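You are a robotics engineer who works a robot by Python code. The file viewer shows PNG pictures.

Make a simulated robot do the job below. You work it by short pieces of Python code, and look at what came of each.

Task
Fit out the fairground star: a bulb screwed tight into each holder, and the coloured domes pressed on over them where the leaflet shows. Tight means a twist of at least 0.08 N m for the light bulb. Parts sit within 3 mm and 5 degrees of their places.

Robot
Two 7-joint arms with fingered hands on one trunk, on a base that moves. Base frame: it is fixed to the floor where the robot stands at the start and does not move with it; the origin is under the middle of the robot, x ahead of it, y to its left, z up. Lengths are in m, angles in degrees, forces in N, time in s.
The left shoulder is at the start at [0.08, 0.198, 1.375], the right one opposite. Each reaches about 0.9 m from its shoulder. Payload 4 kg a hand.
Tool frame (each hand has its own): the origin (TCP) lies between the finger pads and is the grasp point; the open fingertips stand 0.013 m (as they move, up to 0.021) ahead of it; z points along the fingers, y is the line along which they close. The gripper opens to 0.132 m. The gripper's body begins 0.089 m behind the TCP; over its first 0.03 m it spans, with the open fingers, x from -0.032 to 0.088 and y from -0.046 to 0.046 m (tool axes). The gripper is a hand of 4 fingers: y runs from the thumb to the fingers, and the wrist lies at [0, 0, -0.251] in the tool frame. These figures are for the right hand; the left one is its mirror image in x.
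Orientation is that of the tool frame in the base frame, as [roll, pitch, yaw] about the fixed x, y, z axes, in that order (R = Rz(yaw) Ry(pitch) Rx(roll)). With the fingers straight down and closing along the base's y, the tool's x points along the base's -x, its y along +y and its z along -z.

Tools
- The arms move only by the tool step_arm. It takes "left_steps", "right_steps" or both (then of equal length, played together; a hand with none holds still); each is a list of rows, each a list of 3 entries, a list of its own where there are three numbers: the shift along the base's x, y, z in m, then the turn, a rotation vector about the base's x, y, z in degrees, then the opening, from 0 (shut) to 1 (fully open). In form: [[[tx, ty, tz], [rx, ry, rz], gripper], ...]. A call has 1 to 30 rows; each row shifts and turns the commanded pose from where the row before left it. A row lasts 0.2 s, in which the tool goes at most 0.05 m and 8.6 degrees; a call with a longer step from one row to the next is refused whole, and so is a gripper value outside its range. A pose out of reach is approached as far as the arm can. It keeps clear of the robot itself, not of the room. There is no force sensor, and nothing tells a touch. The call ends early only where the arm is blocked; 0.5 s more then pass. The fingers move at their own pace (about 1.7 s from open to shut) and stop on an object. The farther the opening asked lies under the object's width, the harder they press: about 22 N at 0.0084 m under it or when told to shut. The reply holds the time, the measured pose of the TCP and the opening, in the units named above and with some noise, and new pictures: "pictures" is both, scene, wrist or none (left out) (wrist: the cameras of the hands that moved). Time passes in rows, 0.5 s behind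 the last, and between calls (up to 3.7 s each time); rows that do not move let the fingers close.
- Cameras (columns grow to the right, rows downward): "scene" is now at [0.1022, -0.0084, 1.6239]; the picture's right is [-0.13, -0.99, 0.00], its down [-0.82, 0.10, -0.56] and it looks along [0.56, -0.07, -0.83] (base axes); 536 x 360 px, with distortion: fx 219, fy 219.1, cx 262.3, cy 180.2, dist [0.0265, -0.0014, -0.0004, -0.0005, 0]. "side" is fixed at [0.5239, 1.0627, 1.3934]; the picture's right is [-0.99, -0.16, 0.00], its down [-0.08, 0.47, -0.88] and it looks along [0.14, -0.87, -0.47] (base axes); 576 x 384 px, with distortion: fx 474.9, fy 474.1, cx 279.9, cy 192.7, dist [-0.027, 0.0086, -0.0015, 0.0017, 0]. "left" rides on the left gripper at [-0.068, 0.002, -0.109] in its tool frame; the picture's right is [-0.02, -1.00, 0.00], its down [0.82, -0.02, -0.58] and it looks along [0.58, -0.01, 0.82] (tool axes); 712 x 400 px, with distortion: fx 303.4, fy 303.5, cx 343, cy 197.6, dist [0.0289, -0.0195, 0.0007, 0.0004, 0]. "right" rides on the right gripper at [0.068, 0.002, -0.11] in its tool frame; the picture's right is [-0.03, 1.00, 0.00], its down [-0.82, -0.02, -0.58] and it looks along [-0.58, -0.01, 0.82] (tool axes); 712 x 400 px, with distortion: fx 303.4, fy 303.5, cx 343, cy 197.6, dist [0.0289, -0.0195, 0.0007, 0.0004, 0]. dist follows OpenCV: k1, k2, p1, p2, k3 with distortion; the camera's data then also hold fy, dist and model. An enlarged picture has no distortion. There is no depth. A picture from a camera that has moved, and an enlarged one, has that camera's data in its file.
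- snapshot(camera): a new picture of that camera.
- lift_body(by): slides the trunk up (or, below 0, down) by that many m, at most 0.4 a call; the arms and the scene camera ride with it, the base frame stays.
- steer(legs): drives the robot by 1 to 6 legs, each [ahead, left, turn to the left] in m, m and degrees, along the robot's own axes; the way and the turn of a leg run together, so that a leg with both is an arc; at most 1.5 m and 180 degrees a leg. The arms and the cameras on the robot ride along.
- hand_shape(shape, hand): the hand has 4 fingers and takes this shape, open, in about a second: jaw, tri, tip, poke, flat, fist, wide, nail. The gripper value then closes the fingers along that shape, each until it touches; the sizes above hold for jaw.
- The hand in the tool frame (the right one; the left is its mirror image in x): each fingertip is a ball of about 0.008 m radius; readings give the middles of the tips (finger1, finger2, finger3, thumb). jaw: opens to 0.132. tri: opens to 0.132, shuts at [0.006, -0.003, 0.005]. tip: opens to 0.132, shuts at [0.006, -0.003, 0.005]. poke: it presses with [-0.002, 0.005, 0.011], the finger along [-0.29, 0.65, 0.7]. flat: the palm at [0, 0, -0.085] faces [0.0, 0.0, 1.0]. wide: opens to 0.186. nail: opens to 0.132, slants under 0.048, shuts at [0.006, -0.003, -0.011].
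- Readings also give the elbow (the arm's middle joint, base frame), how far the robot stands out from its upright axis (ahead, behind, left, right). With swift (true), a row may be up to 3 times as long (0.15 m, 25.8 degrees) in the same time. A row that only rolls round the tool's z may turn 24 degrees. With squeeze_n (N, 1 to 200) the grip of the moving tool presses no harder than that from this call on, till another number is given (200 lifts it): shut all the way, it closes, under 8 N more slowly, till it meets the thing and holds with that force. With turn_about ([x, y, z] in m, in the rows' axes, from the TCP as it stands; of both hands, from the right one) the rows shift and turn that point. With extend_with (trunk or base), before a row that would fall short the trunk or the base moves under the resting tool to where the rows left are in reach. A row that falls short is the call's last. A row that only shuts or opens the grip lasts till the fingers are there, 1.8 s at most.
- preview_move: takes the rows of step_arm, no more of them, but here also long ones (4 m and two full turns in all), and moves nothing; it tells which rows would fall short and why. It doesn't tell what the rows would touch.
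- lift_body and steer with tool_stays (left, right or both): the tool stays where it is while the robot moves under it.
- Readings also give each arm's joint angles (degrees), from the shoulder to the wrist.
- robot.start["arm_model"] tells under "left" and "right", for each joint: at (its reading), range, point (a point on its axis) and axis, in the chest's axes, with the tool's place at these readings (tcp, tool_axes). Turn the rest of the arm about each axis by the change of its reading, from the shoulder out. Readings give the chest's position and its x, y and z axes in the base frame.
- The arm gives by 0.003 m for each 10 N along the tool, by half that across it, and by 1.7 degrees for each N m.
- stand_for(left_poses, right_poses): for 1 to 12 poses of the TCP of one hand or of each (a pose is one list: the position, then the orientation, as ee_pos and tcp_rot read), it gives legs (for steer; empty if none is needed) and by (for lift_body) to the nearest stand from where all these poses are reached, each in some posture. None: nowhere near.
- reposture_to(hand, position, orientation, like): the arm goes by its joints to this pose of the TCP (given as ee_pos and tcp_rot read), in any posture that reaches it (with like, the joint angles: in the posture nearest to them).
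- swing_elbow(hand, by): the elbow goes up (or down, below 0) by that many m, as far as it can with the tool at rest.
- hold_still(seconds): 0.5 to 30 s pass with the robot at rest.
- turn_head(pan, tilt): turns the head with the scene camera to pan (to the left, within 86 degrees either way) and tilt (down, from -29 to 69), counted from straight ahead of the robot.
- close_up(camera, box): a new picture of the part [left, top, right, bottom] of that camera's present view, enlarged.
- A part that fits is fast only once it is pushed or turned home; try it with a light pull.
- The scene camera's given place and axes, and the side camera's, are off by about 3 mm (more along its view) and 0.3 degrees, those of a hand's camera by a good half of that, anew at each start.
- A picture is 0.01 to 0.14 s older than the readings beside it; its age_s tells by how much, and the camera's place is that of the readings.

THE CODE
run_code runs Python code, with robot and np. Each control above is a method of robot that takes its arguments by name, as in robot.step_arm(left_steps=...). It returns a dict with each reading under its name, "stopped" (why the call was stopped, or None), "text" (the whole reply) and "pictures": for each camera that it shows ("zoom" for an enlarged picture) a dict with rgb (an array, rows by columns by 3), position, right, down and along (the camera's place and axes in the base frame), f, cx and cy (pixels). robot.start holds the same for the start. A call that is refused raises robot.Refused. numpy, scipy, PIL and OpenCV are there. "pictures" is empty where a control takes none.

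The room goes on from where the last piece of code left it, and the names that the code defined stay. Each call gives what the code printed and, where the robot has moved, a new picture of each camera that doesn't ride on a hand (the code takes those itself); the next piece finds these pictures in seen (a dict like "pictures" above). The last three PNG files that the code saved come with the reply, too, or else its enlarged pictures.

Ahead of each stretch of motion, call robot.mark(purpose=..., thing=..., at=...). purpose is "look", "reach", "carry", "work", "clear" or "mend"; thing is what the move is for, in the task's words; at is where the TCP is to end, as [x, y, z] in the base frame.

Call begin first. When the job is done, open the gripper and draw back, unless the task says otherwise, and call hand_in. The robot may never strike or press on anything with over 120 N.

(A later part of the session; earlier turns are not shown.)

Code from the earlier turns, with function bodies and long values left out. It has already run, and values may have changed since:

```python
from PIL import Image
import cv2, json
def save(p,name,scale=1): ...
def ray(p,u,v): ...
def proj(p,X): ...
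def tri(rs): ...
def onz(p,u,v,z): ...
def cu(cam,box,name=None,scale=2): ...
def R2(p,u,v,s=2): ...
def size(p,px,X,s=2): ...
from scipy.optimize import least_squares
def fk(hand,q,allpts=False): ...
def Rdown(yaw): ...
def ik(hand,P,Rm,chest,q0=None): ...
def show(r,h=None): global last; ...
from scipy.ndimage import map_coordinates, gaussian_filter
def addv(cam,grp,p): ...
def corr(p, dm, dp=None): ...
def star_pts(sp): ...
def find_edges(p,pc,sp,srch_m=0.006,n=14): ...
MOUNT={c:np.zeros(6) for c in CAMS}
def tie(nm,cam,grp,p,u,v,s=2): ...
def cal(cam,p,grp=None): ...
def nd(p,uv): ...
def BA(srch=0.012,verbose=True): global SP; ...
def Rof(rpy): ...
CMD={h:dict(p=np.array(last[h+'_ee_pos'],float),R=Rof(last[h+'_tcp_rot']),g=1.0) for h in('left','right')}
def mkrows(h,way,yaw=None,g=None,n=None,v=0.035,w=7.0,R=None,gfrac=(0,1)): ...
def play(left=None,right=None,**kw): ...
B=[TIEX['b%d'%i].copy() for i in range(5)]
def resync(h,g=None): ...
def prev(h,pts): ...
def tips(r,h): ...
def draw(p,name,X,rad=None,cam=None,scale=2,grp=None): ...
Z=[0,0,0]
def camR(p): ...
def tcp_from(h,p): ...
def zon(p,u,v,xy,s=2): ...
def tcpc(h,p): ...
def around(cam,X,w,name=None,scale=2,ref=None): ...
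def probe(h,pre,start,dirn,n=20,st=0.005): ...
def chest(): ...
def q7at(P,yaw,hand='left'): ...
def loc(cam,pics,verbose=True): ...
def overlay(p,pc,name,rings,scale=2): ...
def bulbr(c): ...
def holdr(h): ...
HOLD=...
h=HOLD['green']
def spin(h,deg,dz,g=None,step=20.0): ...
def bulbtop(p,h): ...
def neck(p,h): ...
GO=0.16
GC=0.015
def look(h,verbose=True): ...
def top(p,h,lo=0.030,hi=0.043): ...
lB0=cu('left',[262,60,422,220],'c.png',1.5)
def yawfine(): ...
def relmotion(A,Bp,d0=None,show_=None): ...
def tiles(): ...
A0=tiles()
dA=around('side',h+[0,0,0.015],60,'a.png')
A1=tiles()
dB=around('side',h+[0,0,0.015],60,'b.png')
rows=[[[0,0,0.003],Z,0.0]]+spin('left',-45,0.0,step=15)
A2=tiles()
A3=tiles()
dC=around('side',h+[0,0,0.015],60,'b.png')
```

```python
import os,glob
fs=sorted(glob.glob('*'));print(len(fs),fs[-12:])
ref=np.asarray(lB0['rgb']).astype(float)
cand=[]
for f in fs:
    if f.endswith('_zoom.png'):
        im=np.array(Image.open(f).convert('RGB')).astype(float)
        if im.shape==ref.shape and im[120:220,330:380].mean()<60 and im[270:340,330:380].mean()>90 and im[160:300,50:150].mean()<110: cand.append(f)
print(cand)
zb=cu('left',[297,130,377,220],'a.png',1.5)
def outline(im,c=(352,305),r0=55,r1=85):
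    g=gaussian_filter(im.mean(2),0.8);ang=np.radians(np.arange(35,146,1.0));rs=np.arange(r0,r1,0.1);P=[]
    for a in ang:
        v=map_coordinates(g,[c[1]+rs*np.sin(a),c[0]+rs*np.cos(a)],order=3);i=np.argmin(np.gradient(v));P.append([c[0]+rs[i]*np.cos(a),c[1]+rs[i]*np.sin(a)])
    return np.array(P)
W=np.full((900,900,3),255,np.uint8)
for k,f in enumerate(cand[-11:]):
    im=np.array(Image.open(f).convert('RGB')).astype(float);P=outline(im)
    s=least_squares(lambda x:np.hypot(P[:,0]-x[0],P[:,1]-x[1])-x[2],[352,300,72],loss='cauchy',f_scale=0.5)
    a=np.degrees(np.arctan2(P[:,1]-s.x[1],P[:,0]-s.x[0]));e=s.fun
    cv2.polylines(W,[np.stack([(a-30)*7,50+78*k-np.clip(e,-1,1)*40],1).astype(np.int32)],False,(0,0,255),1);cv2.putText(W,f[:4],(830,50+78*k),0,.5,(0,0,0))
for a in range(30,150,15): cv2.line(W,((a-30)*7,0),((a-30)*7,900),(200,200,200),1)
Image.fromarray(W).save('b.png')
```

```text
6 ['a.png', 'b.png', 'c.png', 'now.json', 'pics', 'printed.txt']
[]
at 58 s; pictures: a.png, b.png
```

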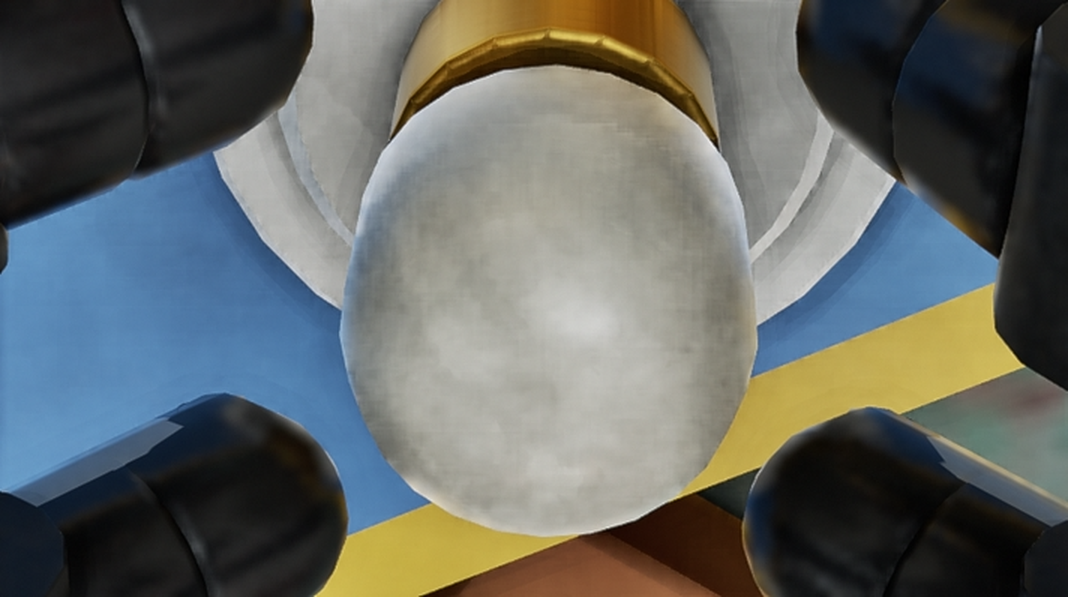

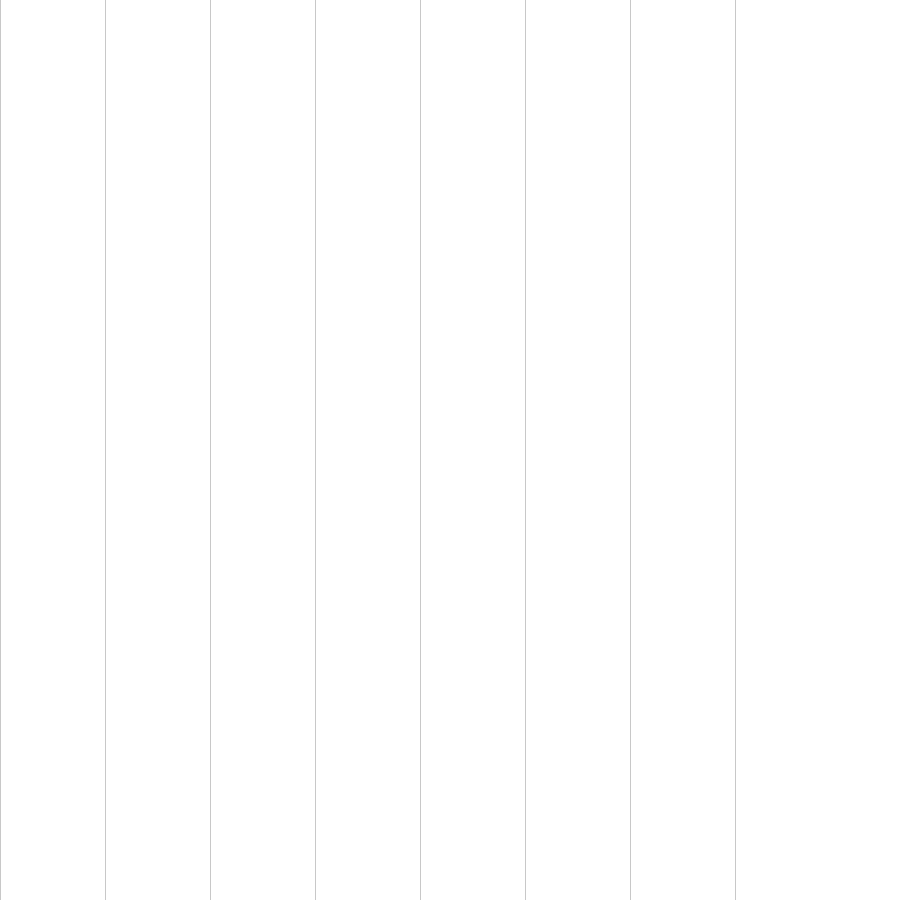

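```python
fs=sorted(glob.glob('pics/*_zoom.png'));print(len(fs),fs[-3:])
cand=[]
for f in fs:
    im=np.array(Image.open(f).convert('RGB')).astype(float)
    if im.shape==ref.shape and im[150:200,330:380].mean()<60 and im[270:340,330:380].mean()>90 and im[230:280,80:150].mean()<70: cand.append(f)
print(cand)
W=np.full((1100,900,3),255,np.uint8)
for k,f in enumerate(cand[-14:]):
    im=np.array(Image.open(f).convert('RGB')).astype(float);P=outline(im)
    s=least_squares(lambda x:np.hypot(P[:,0]-x[0],P[:,1]-x[1])-x[2],[352,300,72],loss='cauchy',f_scale=0.5)
    a=np.degrees(np.arctan2(P[:,1]-s.x[1],P[:,0]-s.x[0]));e=s.fun
    cv2.polylines(W,[np.stack([(a-30)*7,50+76*k-np.clip(e,-1,1)*40],1).astype(np.int32)],False,(0,0,255),1);cv2.putText(W,f[5:8],(850,50+76*k),0,.5,(0,0,0))
for a in range(30,150,15): cv2.line(W,((a-30)*7,0),((a-30)*7,1100),(200,200,200),1)
Image.fromarray(W).save('b.png')
```

```text
110 ['pics/219_zoom.png', 'pics/221_zoom.png', 'pics/223_zoom.png']
['pics/077_zoom.png', 'pics/081_zoom.png', 'pics/113_zoom.png', 'pics/118_zoom.png', 'pics/124_zoom.png', 'pics/129_zoom.png', 'pics/135_zoom.png', 'pics/141_zoom.png', 'pics/146_zoom.png', 'pics/151_zoom.png', 'pics/155_zoom.png', 'pics/160_zoom.png', 'pics/165_zoom.png', 'pics/170_zoom.png', 'pics/174_zoom.png', 'pics/203_zoom.png', 'pics/213_zoom.png']
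at 58 s; pictures: b.png
```

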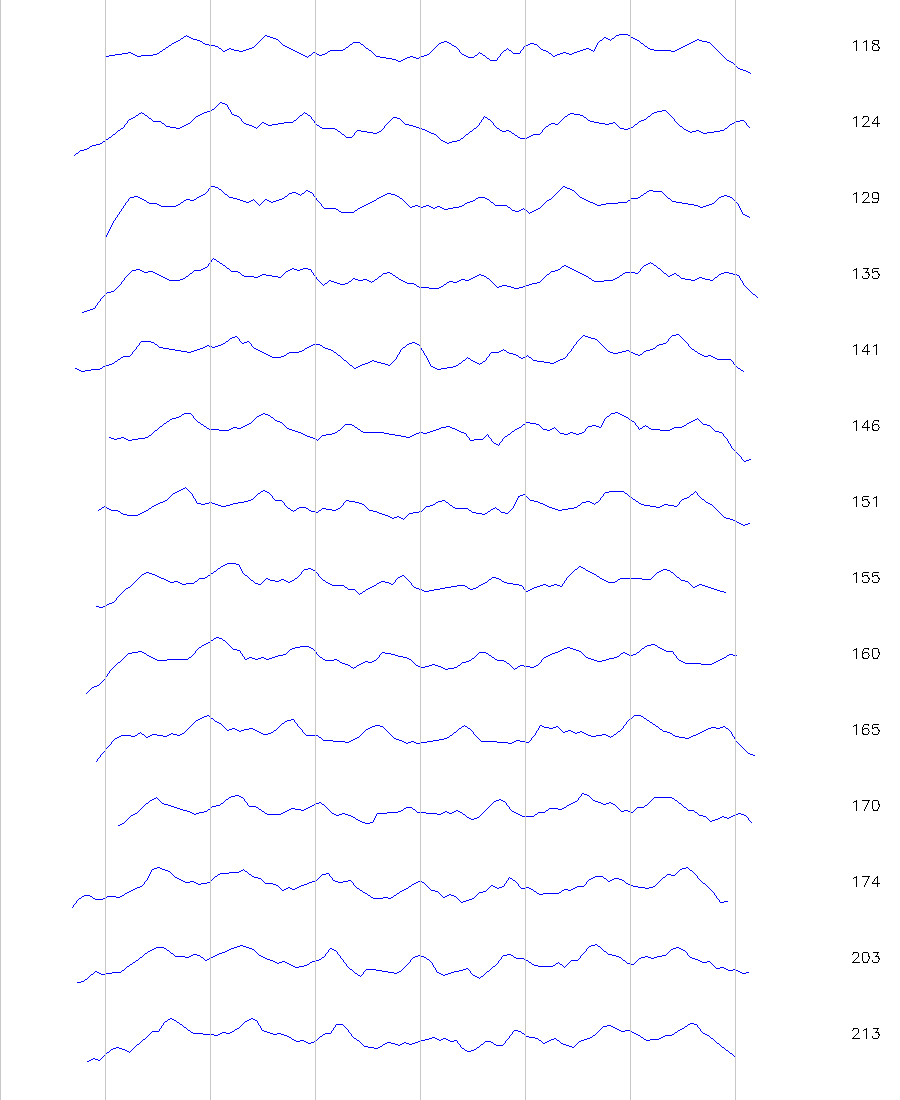

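```python
def facets(p):
    im=np.asarray(p['rgb'],float) if isinstance(p,dict) else p
    c=(352,303)
    for it in range(2):
        P=outline(im,c,52,92);s=least_squares(lambda x:np.hypot(P[:,0]-x[0],P[:,1]-x[1])-x[2],[*c,72],loss='cauchy',f_scale=0.5);c=s.x[:2]
    a=np.degrees(np.arctan2(P[:,1]-s.x[1],P[:,0]-s.x[0]));e=np.clip(s.fun,-1,1);e=e-gaussian_filter(e,6);m=(a>55)&(a<125)
    z=(e[m]*np.exp(2j*np.pi*(a[m]-90)/12.6)).mean()
    return s.x,np.angle(z)/2/np.pi*15,abs(z)
for f in cand[2:]:
    x,ph,am=facets(np.array(Image.open(f).convert('RGB')).astype(float));print(f,np.round(x,1),round(ph,1),round(am,3))
def addroll(h,rows,deg,i0=0,i1=None):
    i1=len(rows) if i1 is None else i1;n=i1-i0;k=np.arange(n)+.5;wv=np.minimum(1,np.minimum(k,n-k)/1.5);wv/=wv.sum();ax=-CMD[h]['R'].apply([0,0,1])
    for i in range(n): rows[i0+i][1]=(ax*deg*wv[i]).tolist()
    return rows
CMD['left']['p']=CMD['left']['p']+[-0.0008,0.0004,0]
print(CMD['left']['p'],CMD['left']['R'].as_euler('xyz',degrees=True))
b=B[2];p=CMD['left']['p']
robot.mark(purpose='reach',thing='light bulb',at=[float(b[0]),float(b[1]),0.8435])
rows=mkrows('left',[[p[0],p[1],0.935],[b[0],b[1],0.925],[b[0],b[1],0.8435]],n=15)
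rows=addroll('left',rows,201,1,13)
print(np.round([np.linalg.norm(x[0]) for x in rows],3),np.round([x[1][2] for x in rows]))
print(robot.preview_move(left_steps=rows)['text'][:100])
try:
    r=play(rows);print(r['chest position'])
    pl=robot.snapshot(camera='left')['pictures']['left'];print('tcp',tcpc('left',pl),'bulb',b)
    lB=cu('left',[262,60,422,220],'a.png',1.5);print(facets(lB))
    dz=around('side',b,70,'b.png')
except robot.Refused as e: print('refused',e)
```

```text
pics/113_zoom.png [353.4 290.7  80.7] 3.5 0.088
pics/118_zoom.png [354.9 290.8  80.7] 4.3 0.088
pics/124_zoom.png [349.1 294.6  80. ] -4.0 0.094
pics/129_zoom.png [354.7 290.1  81.2] -5.1 0.095
pics/135_zoom.png [351.8 294.3  81.2] -5.5 0.085
pics/141_zoom.png [348.2 293.2  80.3] -1.9 0.094
pics/146_zoom.png [355.4 290.1  80.7] 4.1 0.087
pics/151_zoom.png [353.4 291.6  80.3] 3.6 0.086
pics/155_zoom.png [348.7 288.7  80.4] -3.2 0.077
pics/160_zoom.png [348.9 291.2  80.2] -5.0 0.096
pics/165_zoom.png [353.9 292.6  80.5] -7.1 0.1
pics/170_zoom.png [357.1 289.3  80.7] -2.2 0.067
pics/174_zoom.png [345.  291.5  80.1] -0.0 0.09
pics/203_zoom.png [349.6 293.4  80.8] 0.0 0.091
pics/213_zoom.png [349.  290.7  80.1] 2.0 0.073
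[0.6671 0.0918 0.8854] [179.6641   0.131  -35.0004]
[0.007 0.02  0.025 0.027 0.027 0.027 0.027 0.027 0.027 0.027 0.026 0.026
 0.027 0.02  0.007] [ 0.  6. 19. 19. 19. 19. 19. 19. 19. 19. 19. 19.  6.  0.  0.]
every row is in reach
left fingertips at the last pose, as now bent (base frame): [[0.692, 0.349, 0.
refused row 3 steps farther than a row can; nothing moved
at 58 s; pictures: scene, side
```

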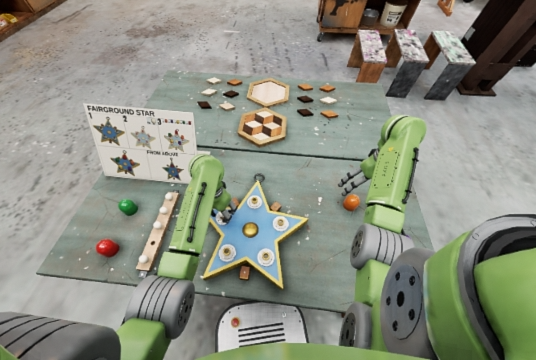

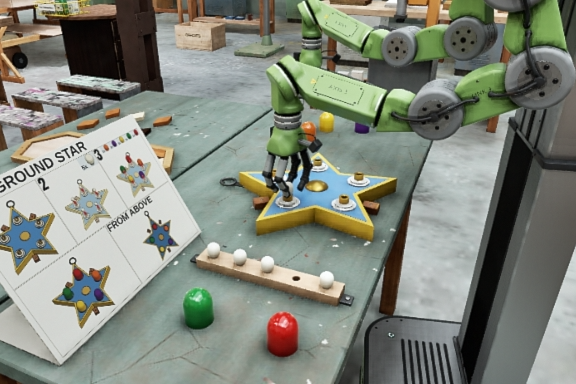

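```python
def path(h,way,g=None,vmax=0.032,v0=0.008,a0=0.6,v1=0.004,a1=0.38,rad=0.035,gfrac=(0,1)):
    c=CMD[h];pts=[c['p']]+[np.array(x,float) for x in way];dense=[pts[0]]
    for i in range(1,len(pts)-1):
        a,b,d=pts[i-1],pts[i],pts[i+1];r_=min(rad,0.5*np.linalg.norm(a-b),0.5*np.linalg.norm(d-b))
        s=b+(a-b)/np.linalg.norm(a-b)*r_;e=b+(d-b)/np.linalg.norm(d-b)*r_
        dense+=[(1-t)**2*s+2*t*(1-t)*b+t*t*e for t in np.linspace(0,1,12)]
    pts=np.array(dense+[pts[-1]]);L=np.r_[0,np.cumsum(np.linalg.norm(np.diff(pts,axis=0),axis=1))]
    S=[0.0]
    while S[-1]<L[-1]-1e-9: S.append(S[-1]+min(vmax,v0+a0*S[-1],v1+a1*(L[-1]-S[-1])))
    S=np.array(S)*L[-1]/S[-1];P=np.stack([np.interp(S,L,pts[:,j]) for j in range(3)],1);n=len(S)-1;g1=c['g'] if g is None else g
    return [[(P[i+1]-P[i]).tolist(),[0,0,0],float(c['g']+(g1-c['g'])*np.clip(((i+1)/n-gfrac[0])/(gfrac[1]-gfrac[0]),0,1))] for i in range(n)]
rows=path('left',[[p[0],p[1],0.935],[b[0],b[1],0.925],[b[0],b[1],0.8435]])
rows=addroll('left',rows,201,1,len(rows)-3)
print(np.round([np.linalg.norm(x[0]) for x in rows],3),np.round([x[1][2] for x in rows]))
r=play(rows,swift=True);print(r['chest position'])
pl=robot.snapshot(camera='left')['pictures']['left'];print('tcp',tcpc('left',pl),'bulb',b)
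lB=cu('left',[262,60,422,220],'a.png',1.5);print(facets(lB))
dz=around('side',b,70,'b.png')
```

```text
[0.008 0.013 0.02  0.03  0.032 0.032 0.032 0.032 0.032 0.032 0.03  0.023
 0.014 0.009 0.006] [ 0.  7. 21. 21. 21. 21. 21. 21. 21. 21. 21.  7.  0.  0.  0.]
t 62.2 stopped None
  left [0.6696, 0.33, 0.8444] [-179.9, -0.4, 166.2] w 0.0277 q [19.6, -23.7, 86.0, 24.5, 33.1, -105.3, 90.0]
   tips [[-0.0173, 0.0235, 0.0053], [0.0185, 0.0232, 0.0045], [0.018, -0.0222, 0.0048], [-0.0185, -0.0216, 0.0064]]
   left meas-cmd mm [ 0.1 -1.3  0.9] deg [0.2  0.11 0.2 ]
  NOTE ["left joints allow a turn about the tool's z of: [280.0, -80.0]"]
[0.214, -0.001, 1.3505]
tcp [0.6703 0.3294 0.8451] bulb [0.6695 0.3313 0.8386]
(array([348.0894, 297.1918,  66.3591]), np.float64(0.12587298374509834), np.float64(0.01331516605471522))
at 62 s; pictures: scene, side, a.png, b.png
```

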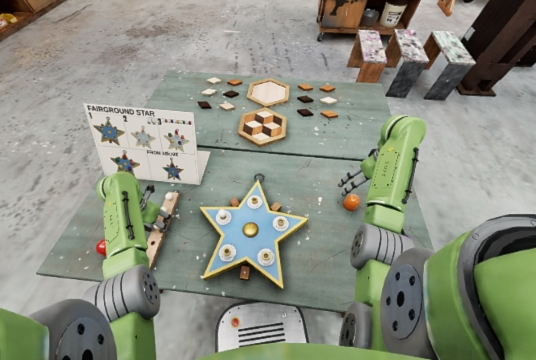

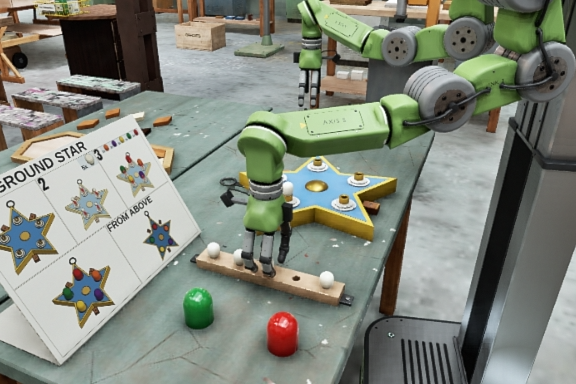

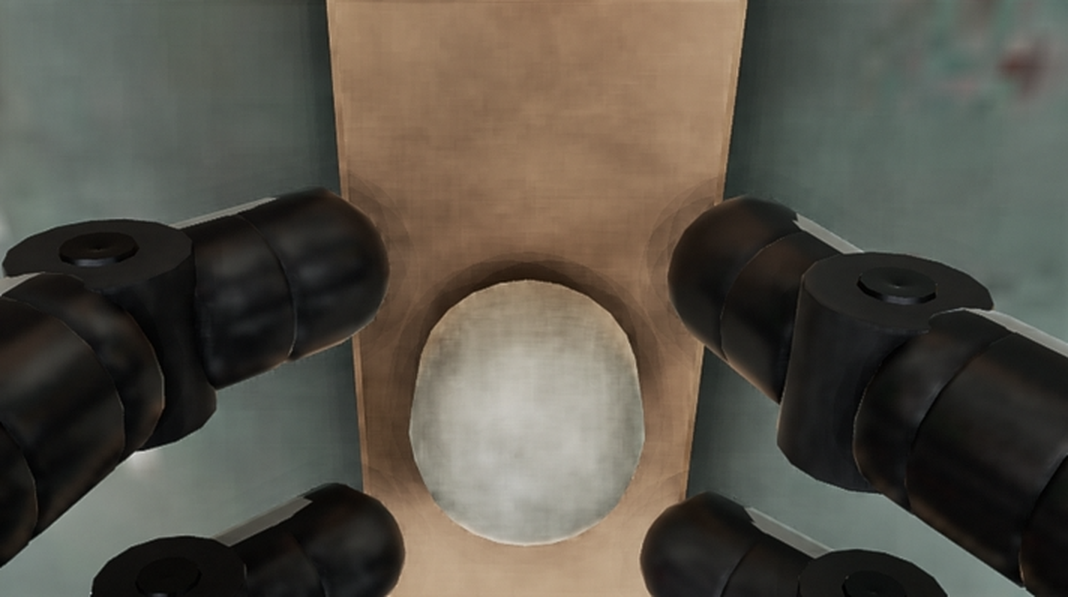

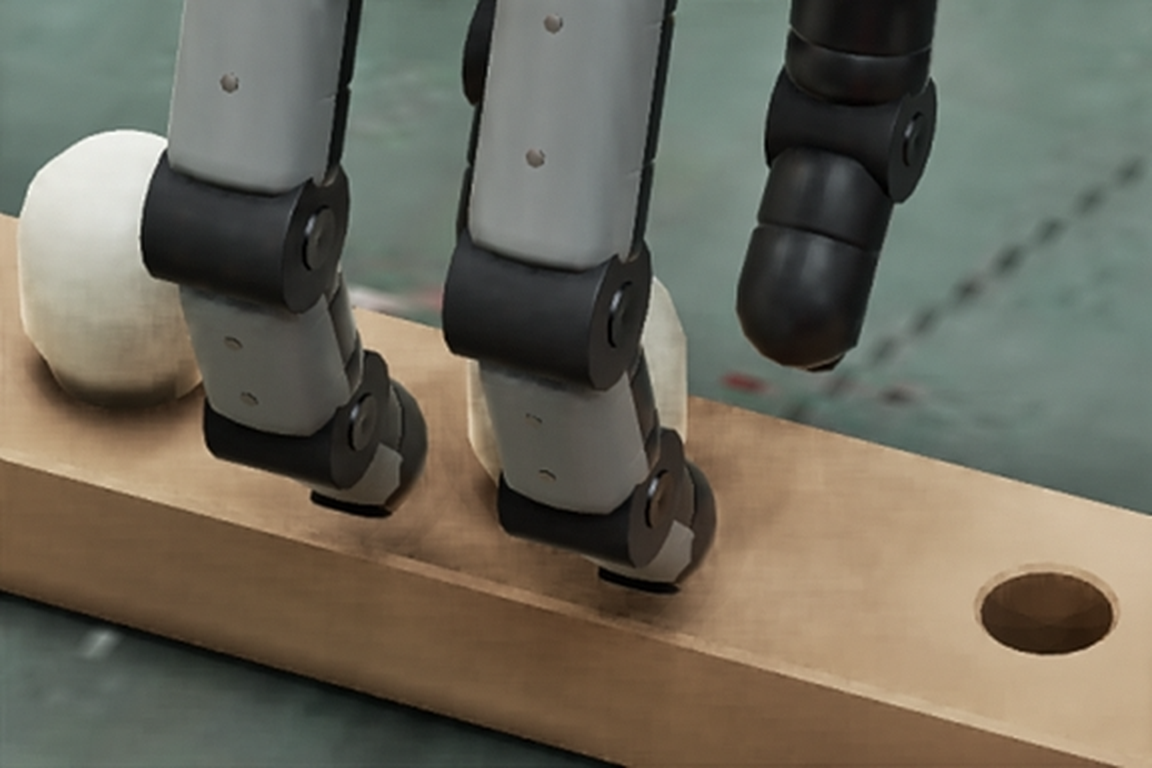

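```python
def pick_and_hover(corr_,key,yaw_delta,via=None,zc=0.94):
    global h
    h=HOLD[key]
    play([[list(corr_),Z,0.1],[Z,Z,GC]],squeeze_n=10)
    l=cu('left',[262,60,422,220]);print('gripped',facets(l))
    robot.mark(purpose='carry',thing='light bulb',at=[float(h[0]),float(h[1]),0.895])
    p=CMD['left']['p']
    rows=path('left',[[p[0],p[1],zc]]+(via or [])+[[h[0],h[1],zc],[h[0],h[1],0.9025]],vmax=0.04,v0=0.006,v1=0.005,a1=0.45)
    rows=addroll('left',rows,yaw_delta,3,len(rows)-2)
    t=robot.preview_move(left_steps=rows)['text'];print(len(rows),t.split('\n')[0][:200])
    if not t.startswith('every'): return
    r=play(rows);print(r['chest position'])
def hovercheck():
    pl,t=look(h)
    d=around('side',h+[0,0,0.017],52);l=cu('left',[262,60,422,220]);print(facets(l),neck(d,h),top(d,h,0.042,0.056))
    c0=np.array([h[0],h[1],t[2]-0.0062])
    overlay(d,corr(d,MOUNT['side']),'b.png',[(c0+[0,0,-0.0255],.0067,(255,0,0)),(c0+[0,0,0.0065],.013,(255,0,0)),(h,.0118,(0,255,0))],2)
    dl=loc('left',[pl],False)
    overlay(l,corr(l,MOUNT['left'],dl),'a.png',[(c0+[0,0,0.0065],.0128,(255,0,0)),(c0+[0,0,0.0128],.0104,(255,0,0))]+holdr(h)[1:],1.5)
    return t
pick_and_hover([0.0007,0.0002,-0.001],'orange',-10)
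t=hovercheck()
```

```text
t 63.7 stopped None
  left [0.67, 0.3317, 0.843] [-179.9, -0.4, 166.2] w 0.0 q [19.6, -23.1, 85.5, 24.3, 33.0, -105.1, 89.8]
   tips [[-0.0182, 0.007, 0.0061], [0.017, 0.0061, 0.0061], [0.0182, -0.0063, 0.0052], [-0.0193, -0.0055, 0.0065]]
   left meas-cmd mm [-0.2  0.2  0.5] deg [0.2  0.11 0.2 ]
  NOTE ["left joints allow a turn about the tool's z of: [270.0, -80.0]"]
gripped (array([353.6198, 291.2945,  79.4825]), np.float64(-6.227852910366517), np.float64(0.09333020408634585))
19 every row is in reach
t 68.6 stopped None
  left [0.6155, -0.1142, 0.904] [180.0, -0.3, 156.3] w 0.0 q [-43.8, -9.9, 80.8, 23.6, 38.9, -116.2, 149.1]
   tips [[-0.0184, 0.007, 0.0051], [0.0181, 0.0067, 0.005], [0.0182, -0.0063, 0.0052], [-0.0191, -0.0035, 0.0049]]
   left meas-cmd mm [0.5 0.1 1.5] deg [ 0.32 -0.03  0.3 ]
  NOTE ["left joints allow a turn about the tool's z of: [340.0, -20.0]"]
[0.2135, -0.0015, 1.3551]
vis tcp rel holder mm [-0.6 -0.7 39.3] dev vis [0.38 0.05 0.51] dev reading [ 0.24 -0.09  0.6 ]
(array([348.9468, 292.3832,  80.4766]), np.float64(-5.026830818974243), np.float64(0.08734869466551727)) [(-5.6, 17), (2.9, 13), (4.55, 32), (7.4, 16), (10.25, 16), (14.8, 24)] (51.7, 5)
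at 69 s; pictures: scene, side, b.png, a.png
```

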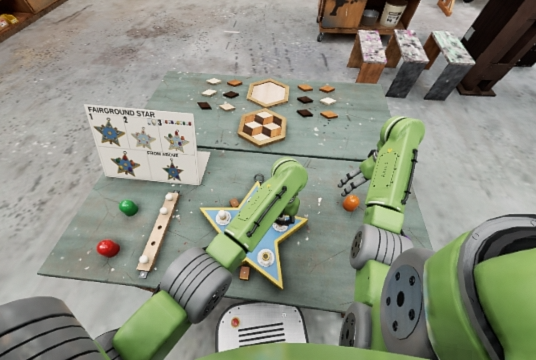

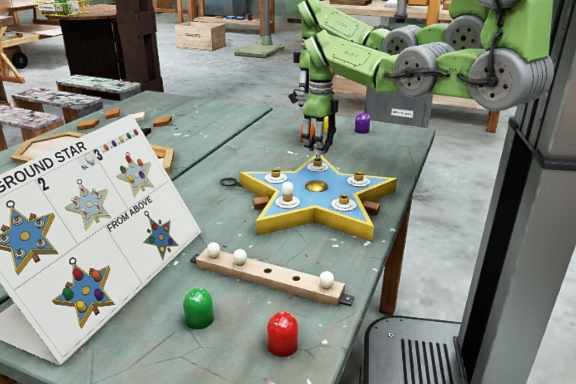

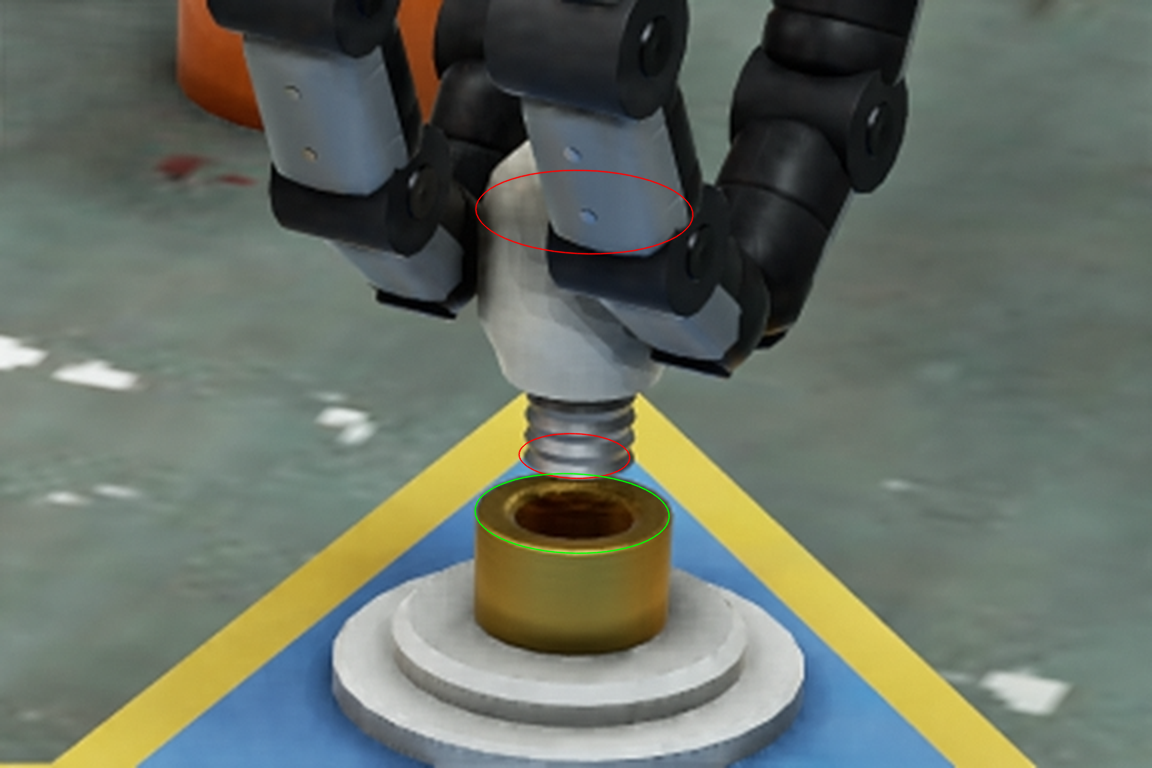

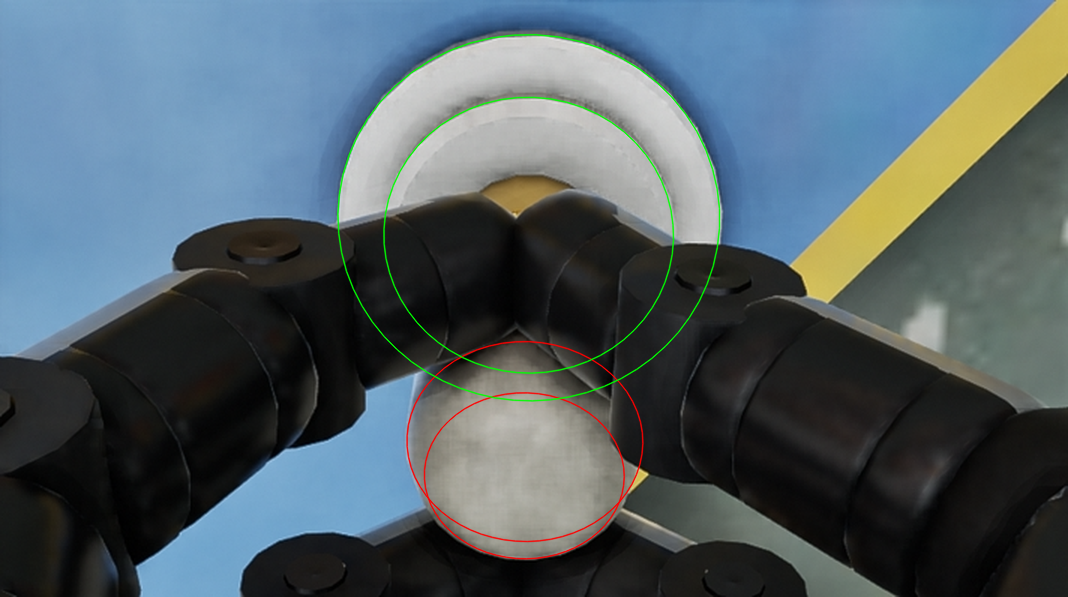

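```python
def status(name='b.png'):
    pl,t=look(h);d=around('side',h+[0,0,0.015],52,name);l=cu('left',[262,60,422,220]);x,ph,am=facets(l)
    print('neck',neck(d,h),'top',top(d,h),'bulb px',np.round(x,1),'facet phase',round(ph,1),round(am,3));return t
def start_thread(dx,dy,dz,deg=320):
    robot.mark(purpose='work',thing='light bulb',at=[float(h[0]),float(h[1]),0.887])
    rows=[[[dx,dy,dz*0.3],Z,GC],[[0,0,dz*0.3],Z,GC],[[0,0,dz*0.22],Z,GC],[[0,0,dz*0.18],Z,GC]]+spin('left',-deg,-0.0027*deg/360,step=23)
    t=robot.preview_move(left_steps=rows)['text'];print(len(rows),t.split('\n')[0][:200])
    if t.startswith('every'): play(rows)
start_thread(0.0006,0.0,-0.0107)
t=status()
```

```text
19 every row is in reach
t 72.8 stopped None
  left [0.6157, -0.1141, 0.8897] [179.5, -0.5, -164.0] w 0.0 q [-43.8, 1.0, 43.7, 61.4, 50.7, -135.3, -159.5]
   tips [[-0.0184, 0.007, 0.0051], [0.0179, 0.0048, 0.0054], [0.0182, -0.0063, 0.0052], [-0.0191, -0.0035, 0.0049]]
   left meas-cmd mm [0.1 0.2 0.3] deg [ 0.54  0.32 -0.  ]
  NOTE ["left joints allow a turn about the tool's z of: [20.0, -350.0]"]
vis tcp rel holder mm [-0.1 -1.  25.3] dev vis [0.7  0.24 0.5 ] dev reading [0.59 0.14 0.16]
neck [(-5.85, 19), (-3.85, 7), (-2.5, 26), (0.15, 4), (1.95, 23)] top (38.15, 14) bulb px [353.7 294.2  81.5] facet phase 6.0 0.09
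at 73 s; pictures: scene, side, b.png
```

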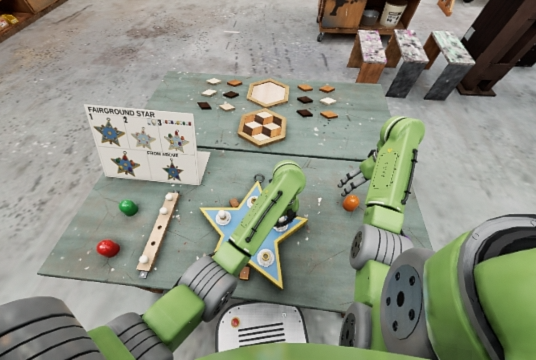

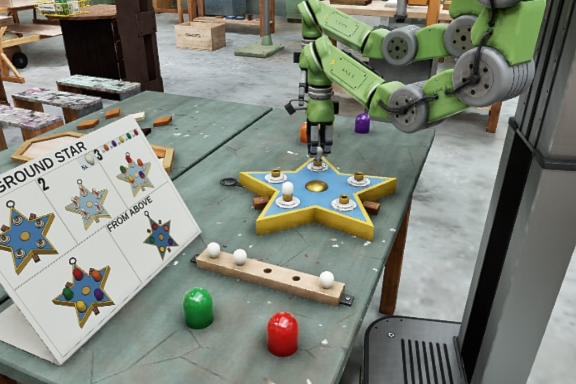

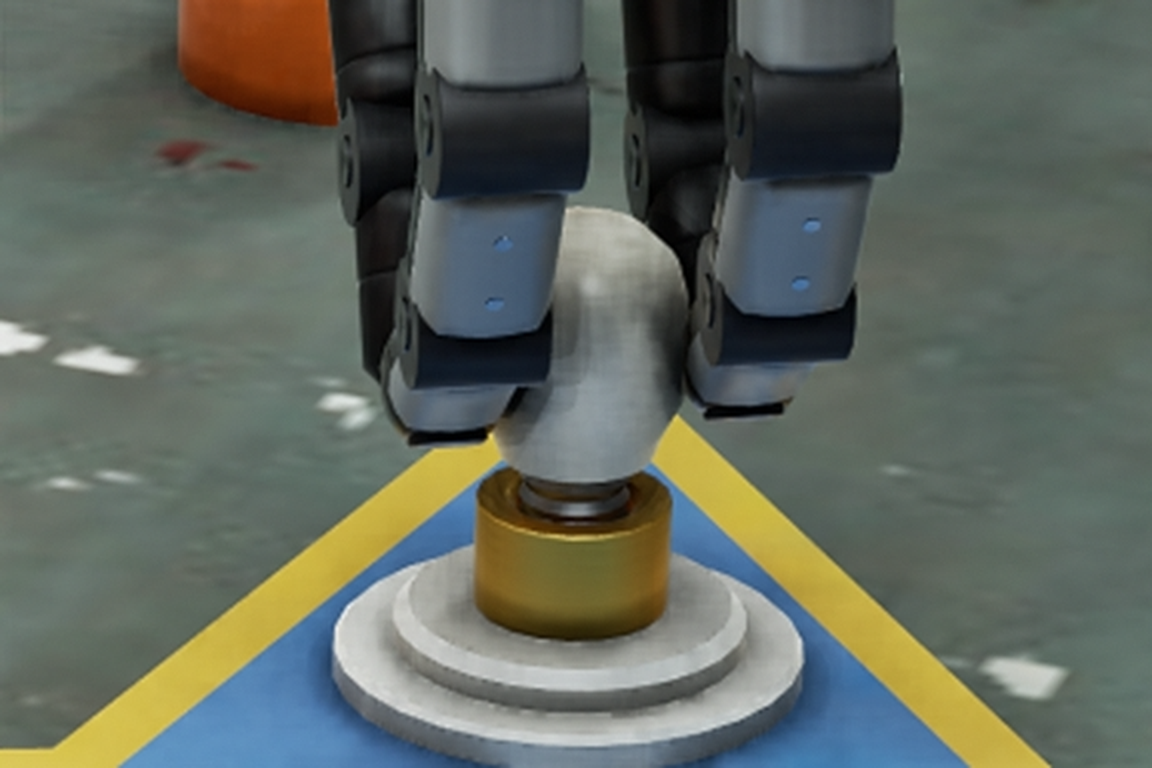

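```python
def regrip(deg=320,dz=0.0,dxy=(0,0),g=GC,sq=10):
    rows=[[[0,0,0],Z,GO]]+spin('left',deg,dz,g=GO,step=23.6)+[[Z,Z,g]]
    n=len(rows)-2
    for x in rows[1:-1]: x[0][0]+=dxy[0]/n;x[0][1]+=dxy[1]/n
    t=robot.preview_move(left_steps=rows)['text']
    if not t.startswith('every'): raise RuntimeError(t)
    r=play(rows,squeeze_n=sq)
    if r['stopped'] or 'short' in r['text']: raise RuntimeError(r['text'])
def stroke(deg=320,dz=None,step=23):
    rows=spin('left',-deg,-0.0027*deg/360 if dz is None else dz,step=step)
    t=robot.preview_move(left_steps=rows)['text']
    if not t.startswith('every'): raise RuntimeError(t)
    r=play(rows)
    if r['stopped'] or 'short' in r['text']: raise RuntimeError(r['text'])
regrip(dz=0.0008,dxy=(0,0.0003));stroke();t=status('a.png')
regrip();stroke();t=status()
```

```text
t 78.3 stopped None
  left [0.6159, -0.1144, 0.8912] [-179.7, -0.3, 156.1] w 0.0 q [-43.6, -9.6, 86.5, 12.0, 34.9, -108.0, 144.3]
   tips [[-0.0184, 0.0066, 0.0059], [0.0191, 0.0046, 0.0058], [0.0176, -0.0071, 0.006], [-0.0191, -0.0061, 0.006]]
   left meas-cmd mm [ 0.3 -0.4  1. ] deg [0.05 0.1  0.1 ]
  NOTE ["left joints allow a turn about the tool's z of: [340.0, -30.0]"]
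t 81.8 stopped None
  left [0.6156, -0.1141, 0.8882] [179.8, 0.0, -164.1] w 0.0 q [-43.8, -3.2, 53.4, 52.9, 46.6, -129.5, -163.5]
   tips [[-0.0184, 0.0066, 0.0059], [0.0181, 0.0039, 0.0046], [0.0182, -0.006, 0.0048], [-0.0189, -0.0056, 0.0057]]
   left meas-cmd mm [ 0.  -0.1  0.4] deg [ 0.39 -0.25 -0.1 ]
  NOTE ["left joints allow a turn about the tool's z of: [10.0, -350.0]"]
vis tcp rel holder mm [ 0.1  0.  24.5] dev vis [ 0.33 -0.22  0.12] dev reading [ 0.29 -0.29  0.08]
neck [(-5.85, 19), (-3.8, 12), (-0.45, 22)] top (35.8, 14) bulb px [356.6 293.2  80.6] facet phase -3.1 0.075
t 87.3 stopped None
  left [0.6154, -0.1141, 0.8878] [-179.9, -0.3, 156.0] w 0.0 q [-43.7, -8.9, 89.5, 5.7, 33.0, -104.3, 142.6]
   tips [[-0.0181, 0.0068, 0.0048], [0.018, 0.0062, 0.0035], [0.0182, -0.006, 0.0048], [-0.0192, -0.0076, 0.005]]
   left meas-cmd mm [-0.2 -0.1  0. ] deg [ 0.23  0.01 -0.  ]
  NOTE ["left joints allow a turn about the tool's z of: [330.0, -30.0]"]
t 90.8 stopped None
  left [0.6156, -0.113, 0.8849] [179.8, -0.5, -163.8] w 0.0 q [-43.6, -5.1, 58.4, 47.6, 44.9, -126.1, -165.5]
   tips [[-0.0181, 0.0046, 0.0053], [0.018, 0.0045, 0.0043], [0.0175, -0.0058, 0.0033], [-0.0192, -0.0058, 0.004]]
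   left meas-cmd mm [ 0.   1.  -0.5] deg [0.25 0.24 0.2 ]
  NOTE ["left joints allow a turn about the tool's z of: [10.0, -350.0]"]
vis tcp rel holder mm [-0.2  0.4 21.6] dev vis [0.14 0.15 0.41] dev reading [0.11 0.11 0.39]
neck [(-5.85, 19), (-2.85, 12)] top (33.55, 15) bulb px [360.1 292.9  81.6] facet phase -3.1 0.092
at 91 s; pictures: scene, side, a.png, b.png
```

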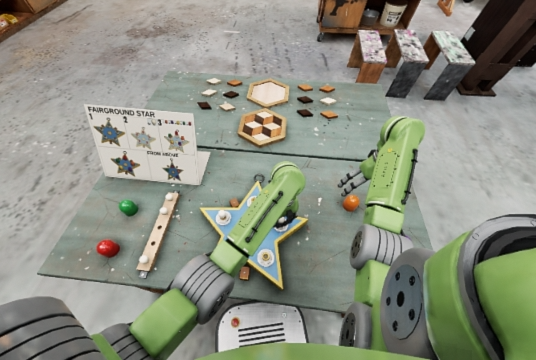

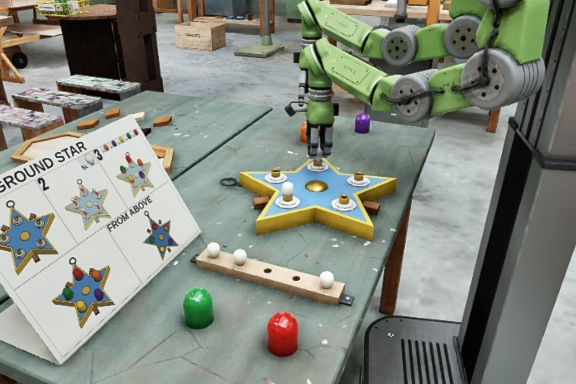

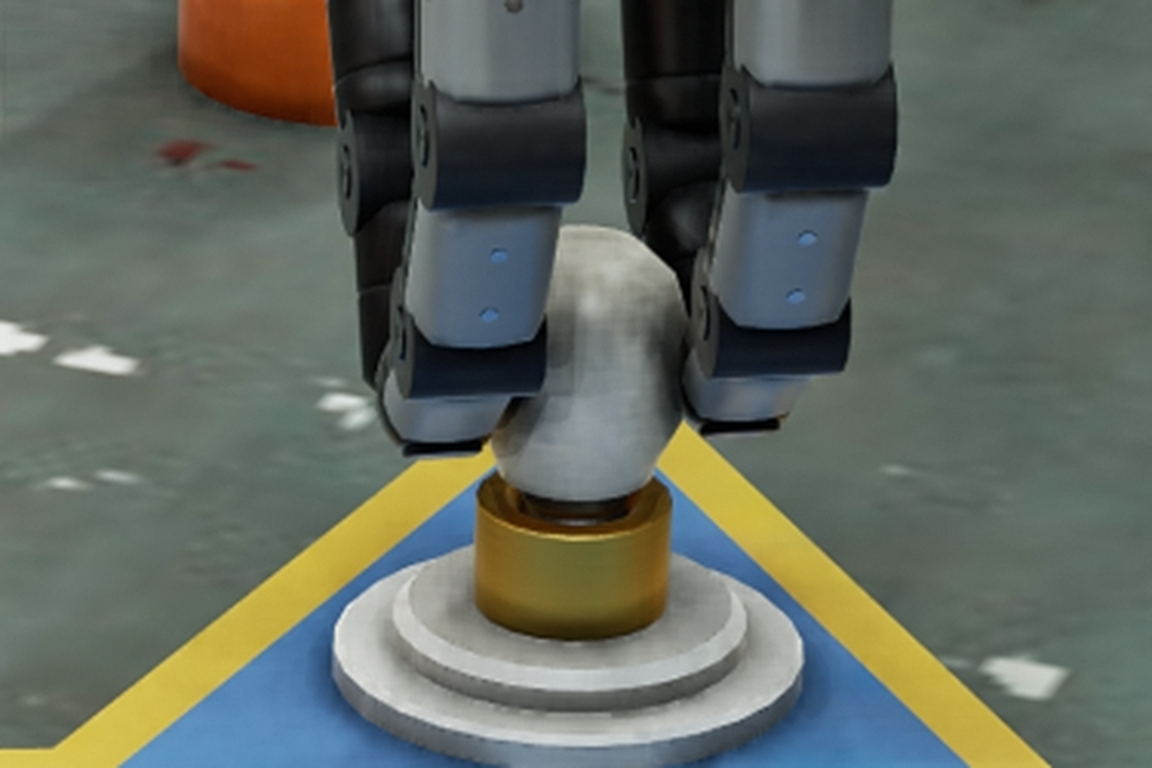

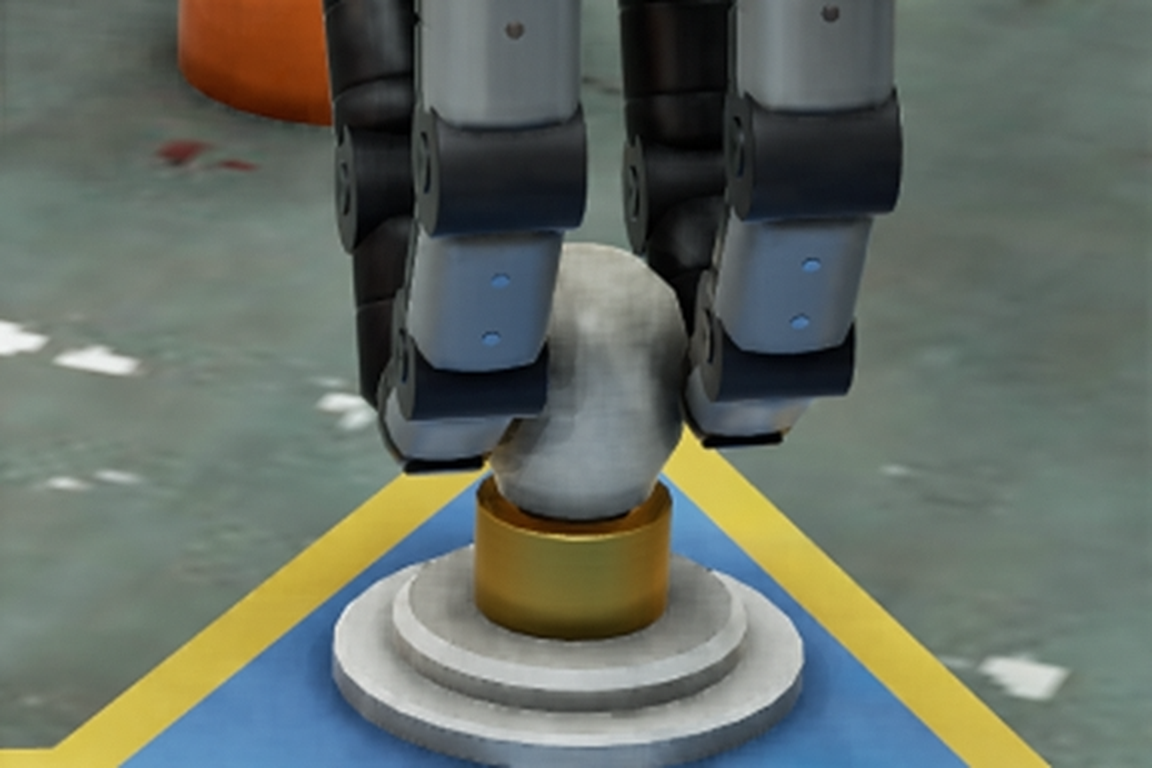

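```python
regrip(215,dz=0.0004,dxy=(0,-0.0004),g=0.0,sq=20);t=status(None)
stroke(180,dz=-0.001);t=status('a.png')
stroke(22.5,dz=0.0,step=8);t=status()
```

```text
t 96.1 stopped None
  left [0.6148, -0.1151, 0.8839] [179.8, 0.4, 51.2] w 0.0 q [-43.6, -10.4, 83.8, 16.2, 35.1, -108.3, 39.6]
   tips [[-0.0181, 0.0046, 0.0053], [0.0181, 0.0051, 0.0051], [0.0176, -0.0046, 0.005], [-0.0186, -0.0051, 0.0038]]
   left meas-cmd mm [-0.8 -0.7 -1.9] deg [-0.24 -0.2   0.2 ]
  NOTE ["left joints allow a turn about the tool's z of: [220.0, -130.0]"]
vis tcp rel holder mm [-1.1  0.9 20.7] dev vis [-0.25 -0.31  0.28] dev reading [-0.37 -0.17  0.37]
neck [(-5.9, 4), (-2.85, 5)] top (33.6, 25) bulb px [347.3 295.9  81.1] facet phase 1.7 0.088
t 98.5 stopped None
  left [0.6147, -0.1154, 0.8836] [179.5, -0.1, -128.6] w 0.0 q [-43.8, -6.7, 65.2, 39.6, 42.1, -121.9, -132.8]
   tips [[-0.0181, 0.0046, 0.0053], [0.0181, 0.0051, 0.0051], [0.0182, -0.0058, 0.0053], [-0.0186, -0.0051, 0.0038]]
   left meas-cmd mm [-0.9 -1.  -1.2] deg [0.44 0.15 0.4 ]
  NOTE ["left joints allow a turn about the tool's z of: [40.0, -310.0]"]
vis tcp rel holder mm [ 0.3 -0.1 20.9] dev vis [0.58 0.23 0.52] dev reading [0.5  0.01 0.52]
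neck [(-5.9, 5)] top (32.45, 18) bulb px [353.2 294.5  80.7] facet phase -3.5 0.103
t 99.7 stopped None
  left [0.6135, -0.1139, 0.8852] [179.5, -0.3, -151.4] w 0.0 q [-43.7, -6.1, 62.5, 42.6, 43.2, -123.7, -154.6]
   tips [[-0.0181, 0.0046, 0.0053], [0.0181, 0.0051, 0.0051], [0.0182, -0.0058, 0.0053], [-0.0186, -0.0051, 0.0038]]
   left meas-cmd mm [-2.1  0.5  0.4] deg [0.5 0.2 0.1]
  NOTE ["left joints allow a turn about the tool's z of: [20.0, -330.0]"]
vis tcp rel holder mm [-0.5  0.  19.7] dev vis [0.67 0.41 0.5 ] dev reading [0.44 0.25 0.14]
neck [(-5.85, 14), (-3.85, 6), (-2.8, 4), (-1.15, 5), (15.3, 11)] top (31.4, 5) bulb px [360.6 293.4  81.4] facet phase 4.4 0.096
at 100 s; pictures: scene, side, a.png, b.png
```

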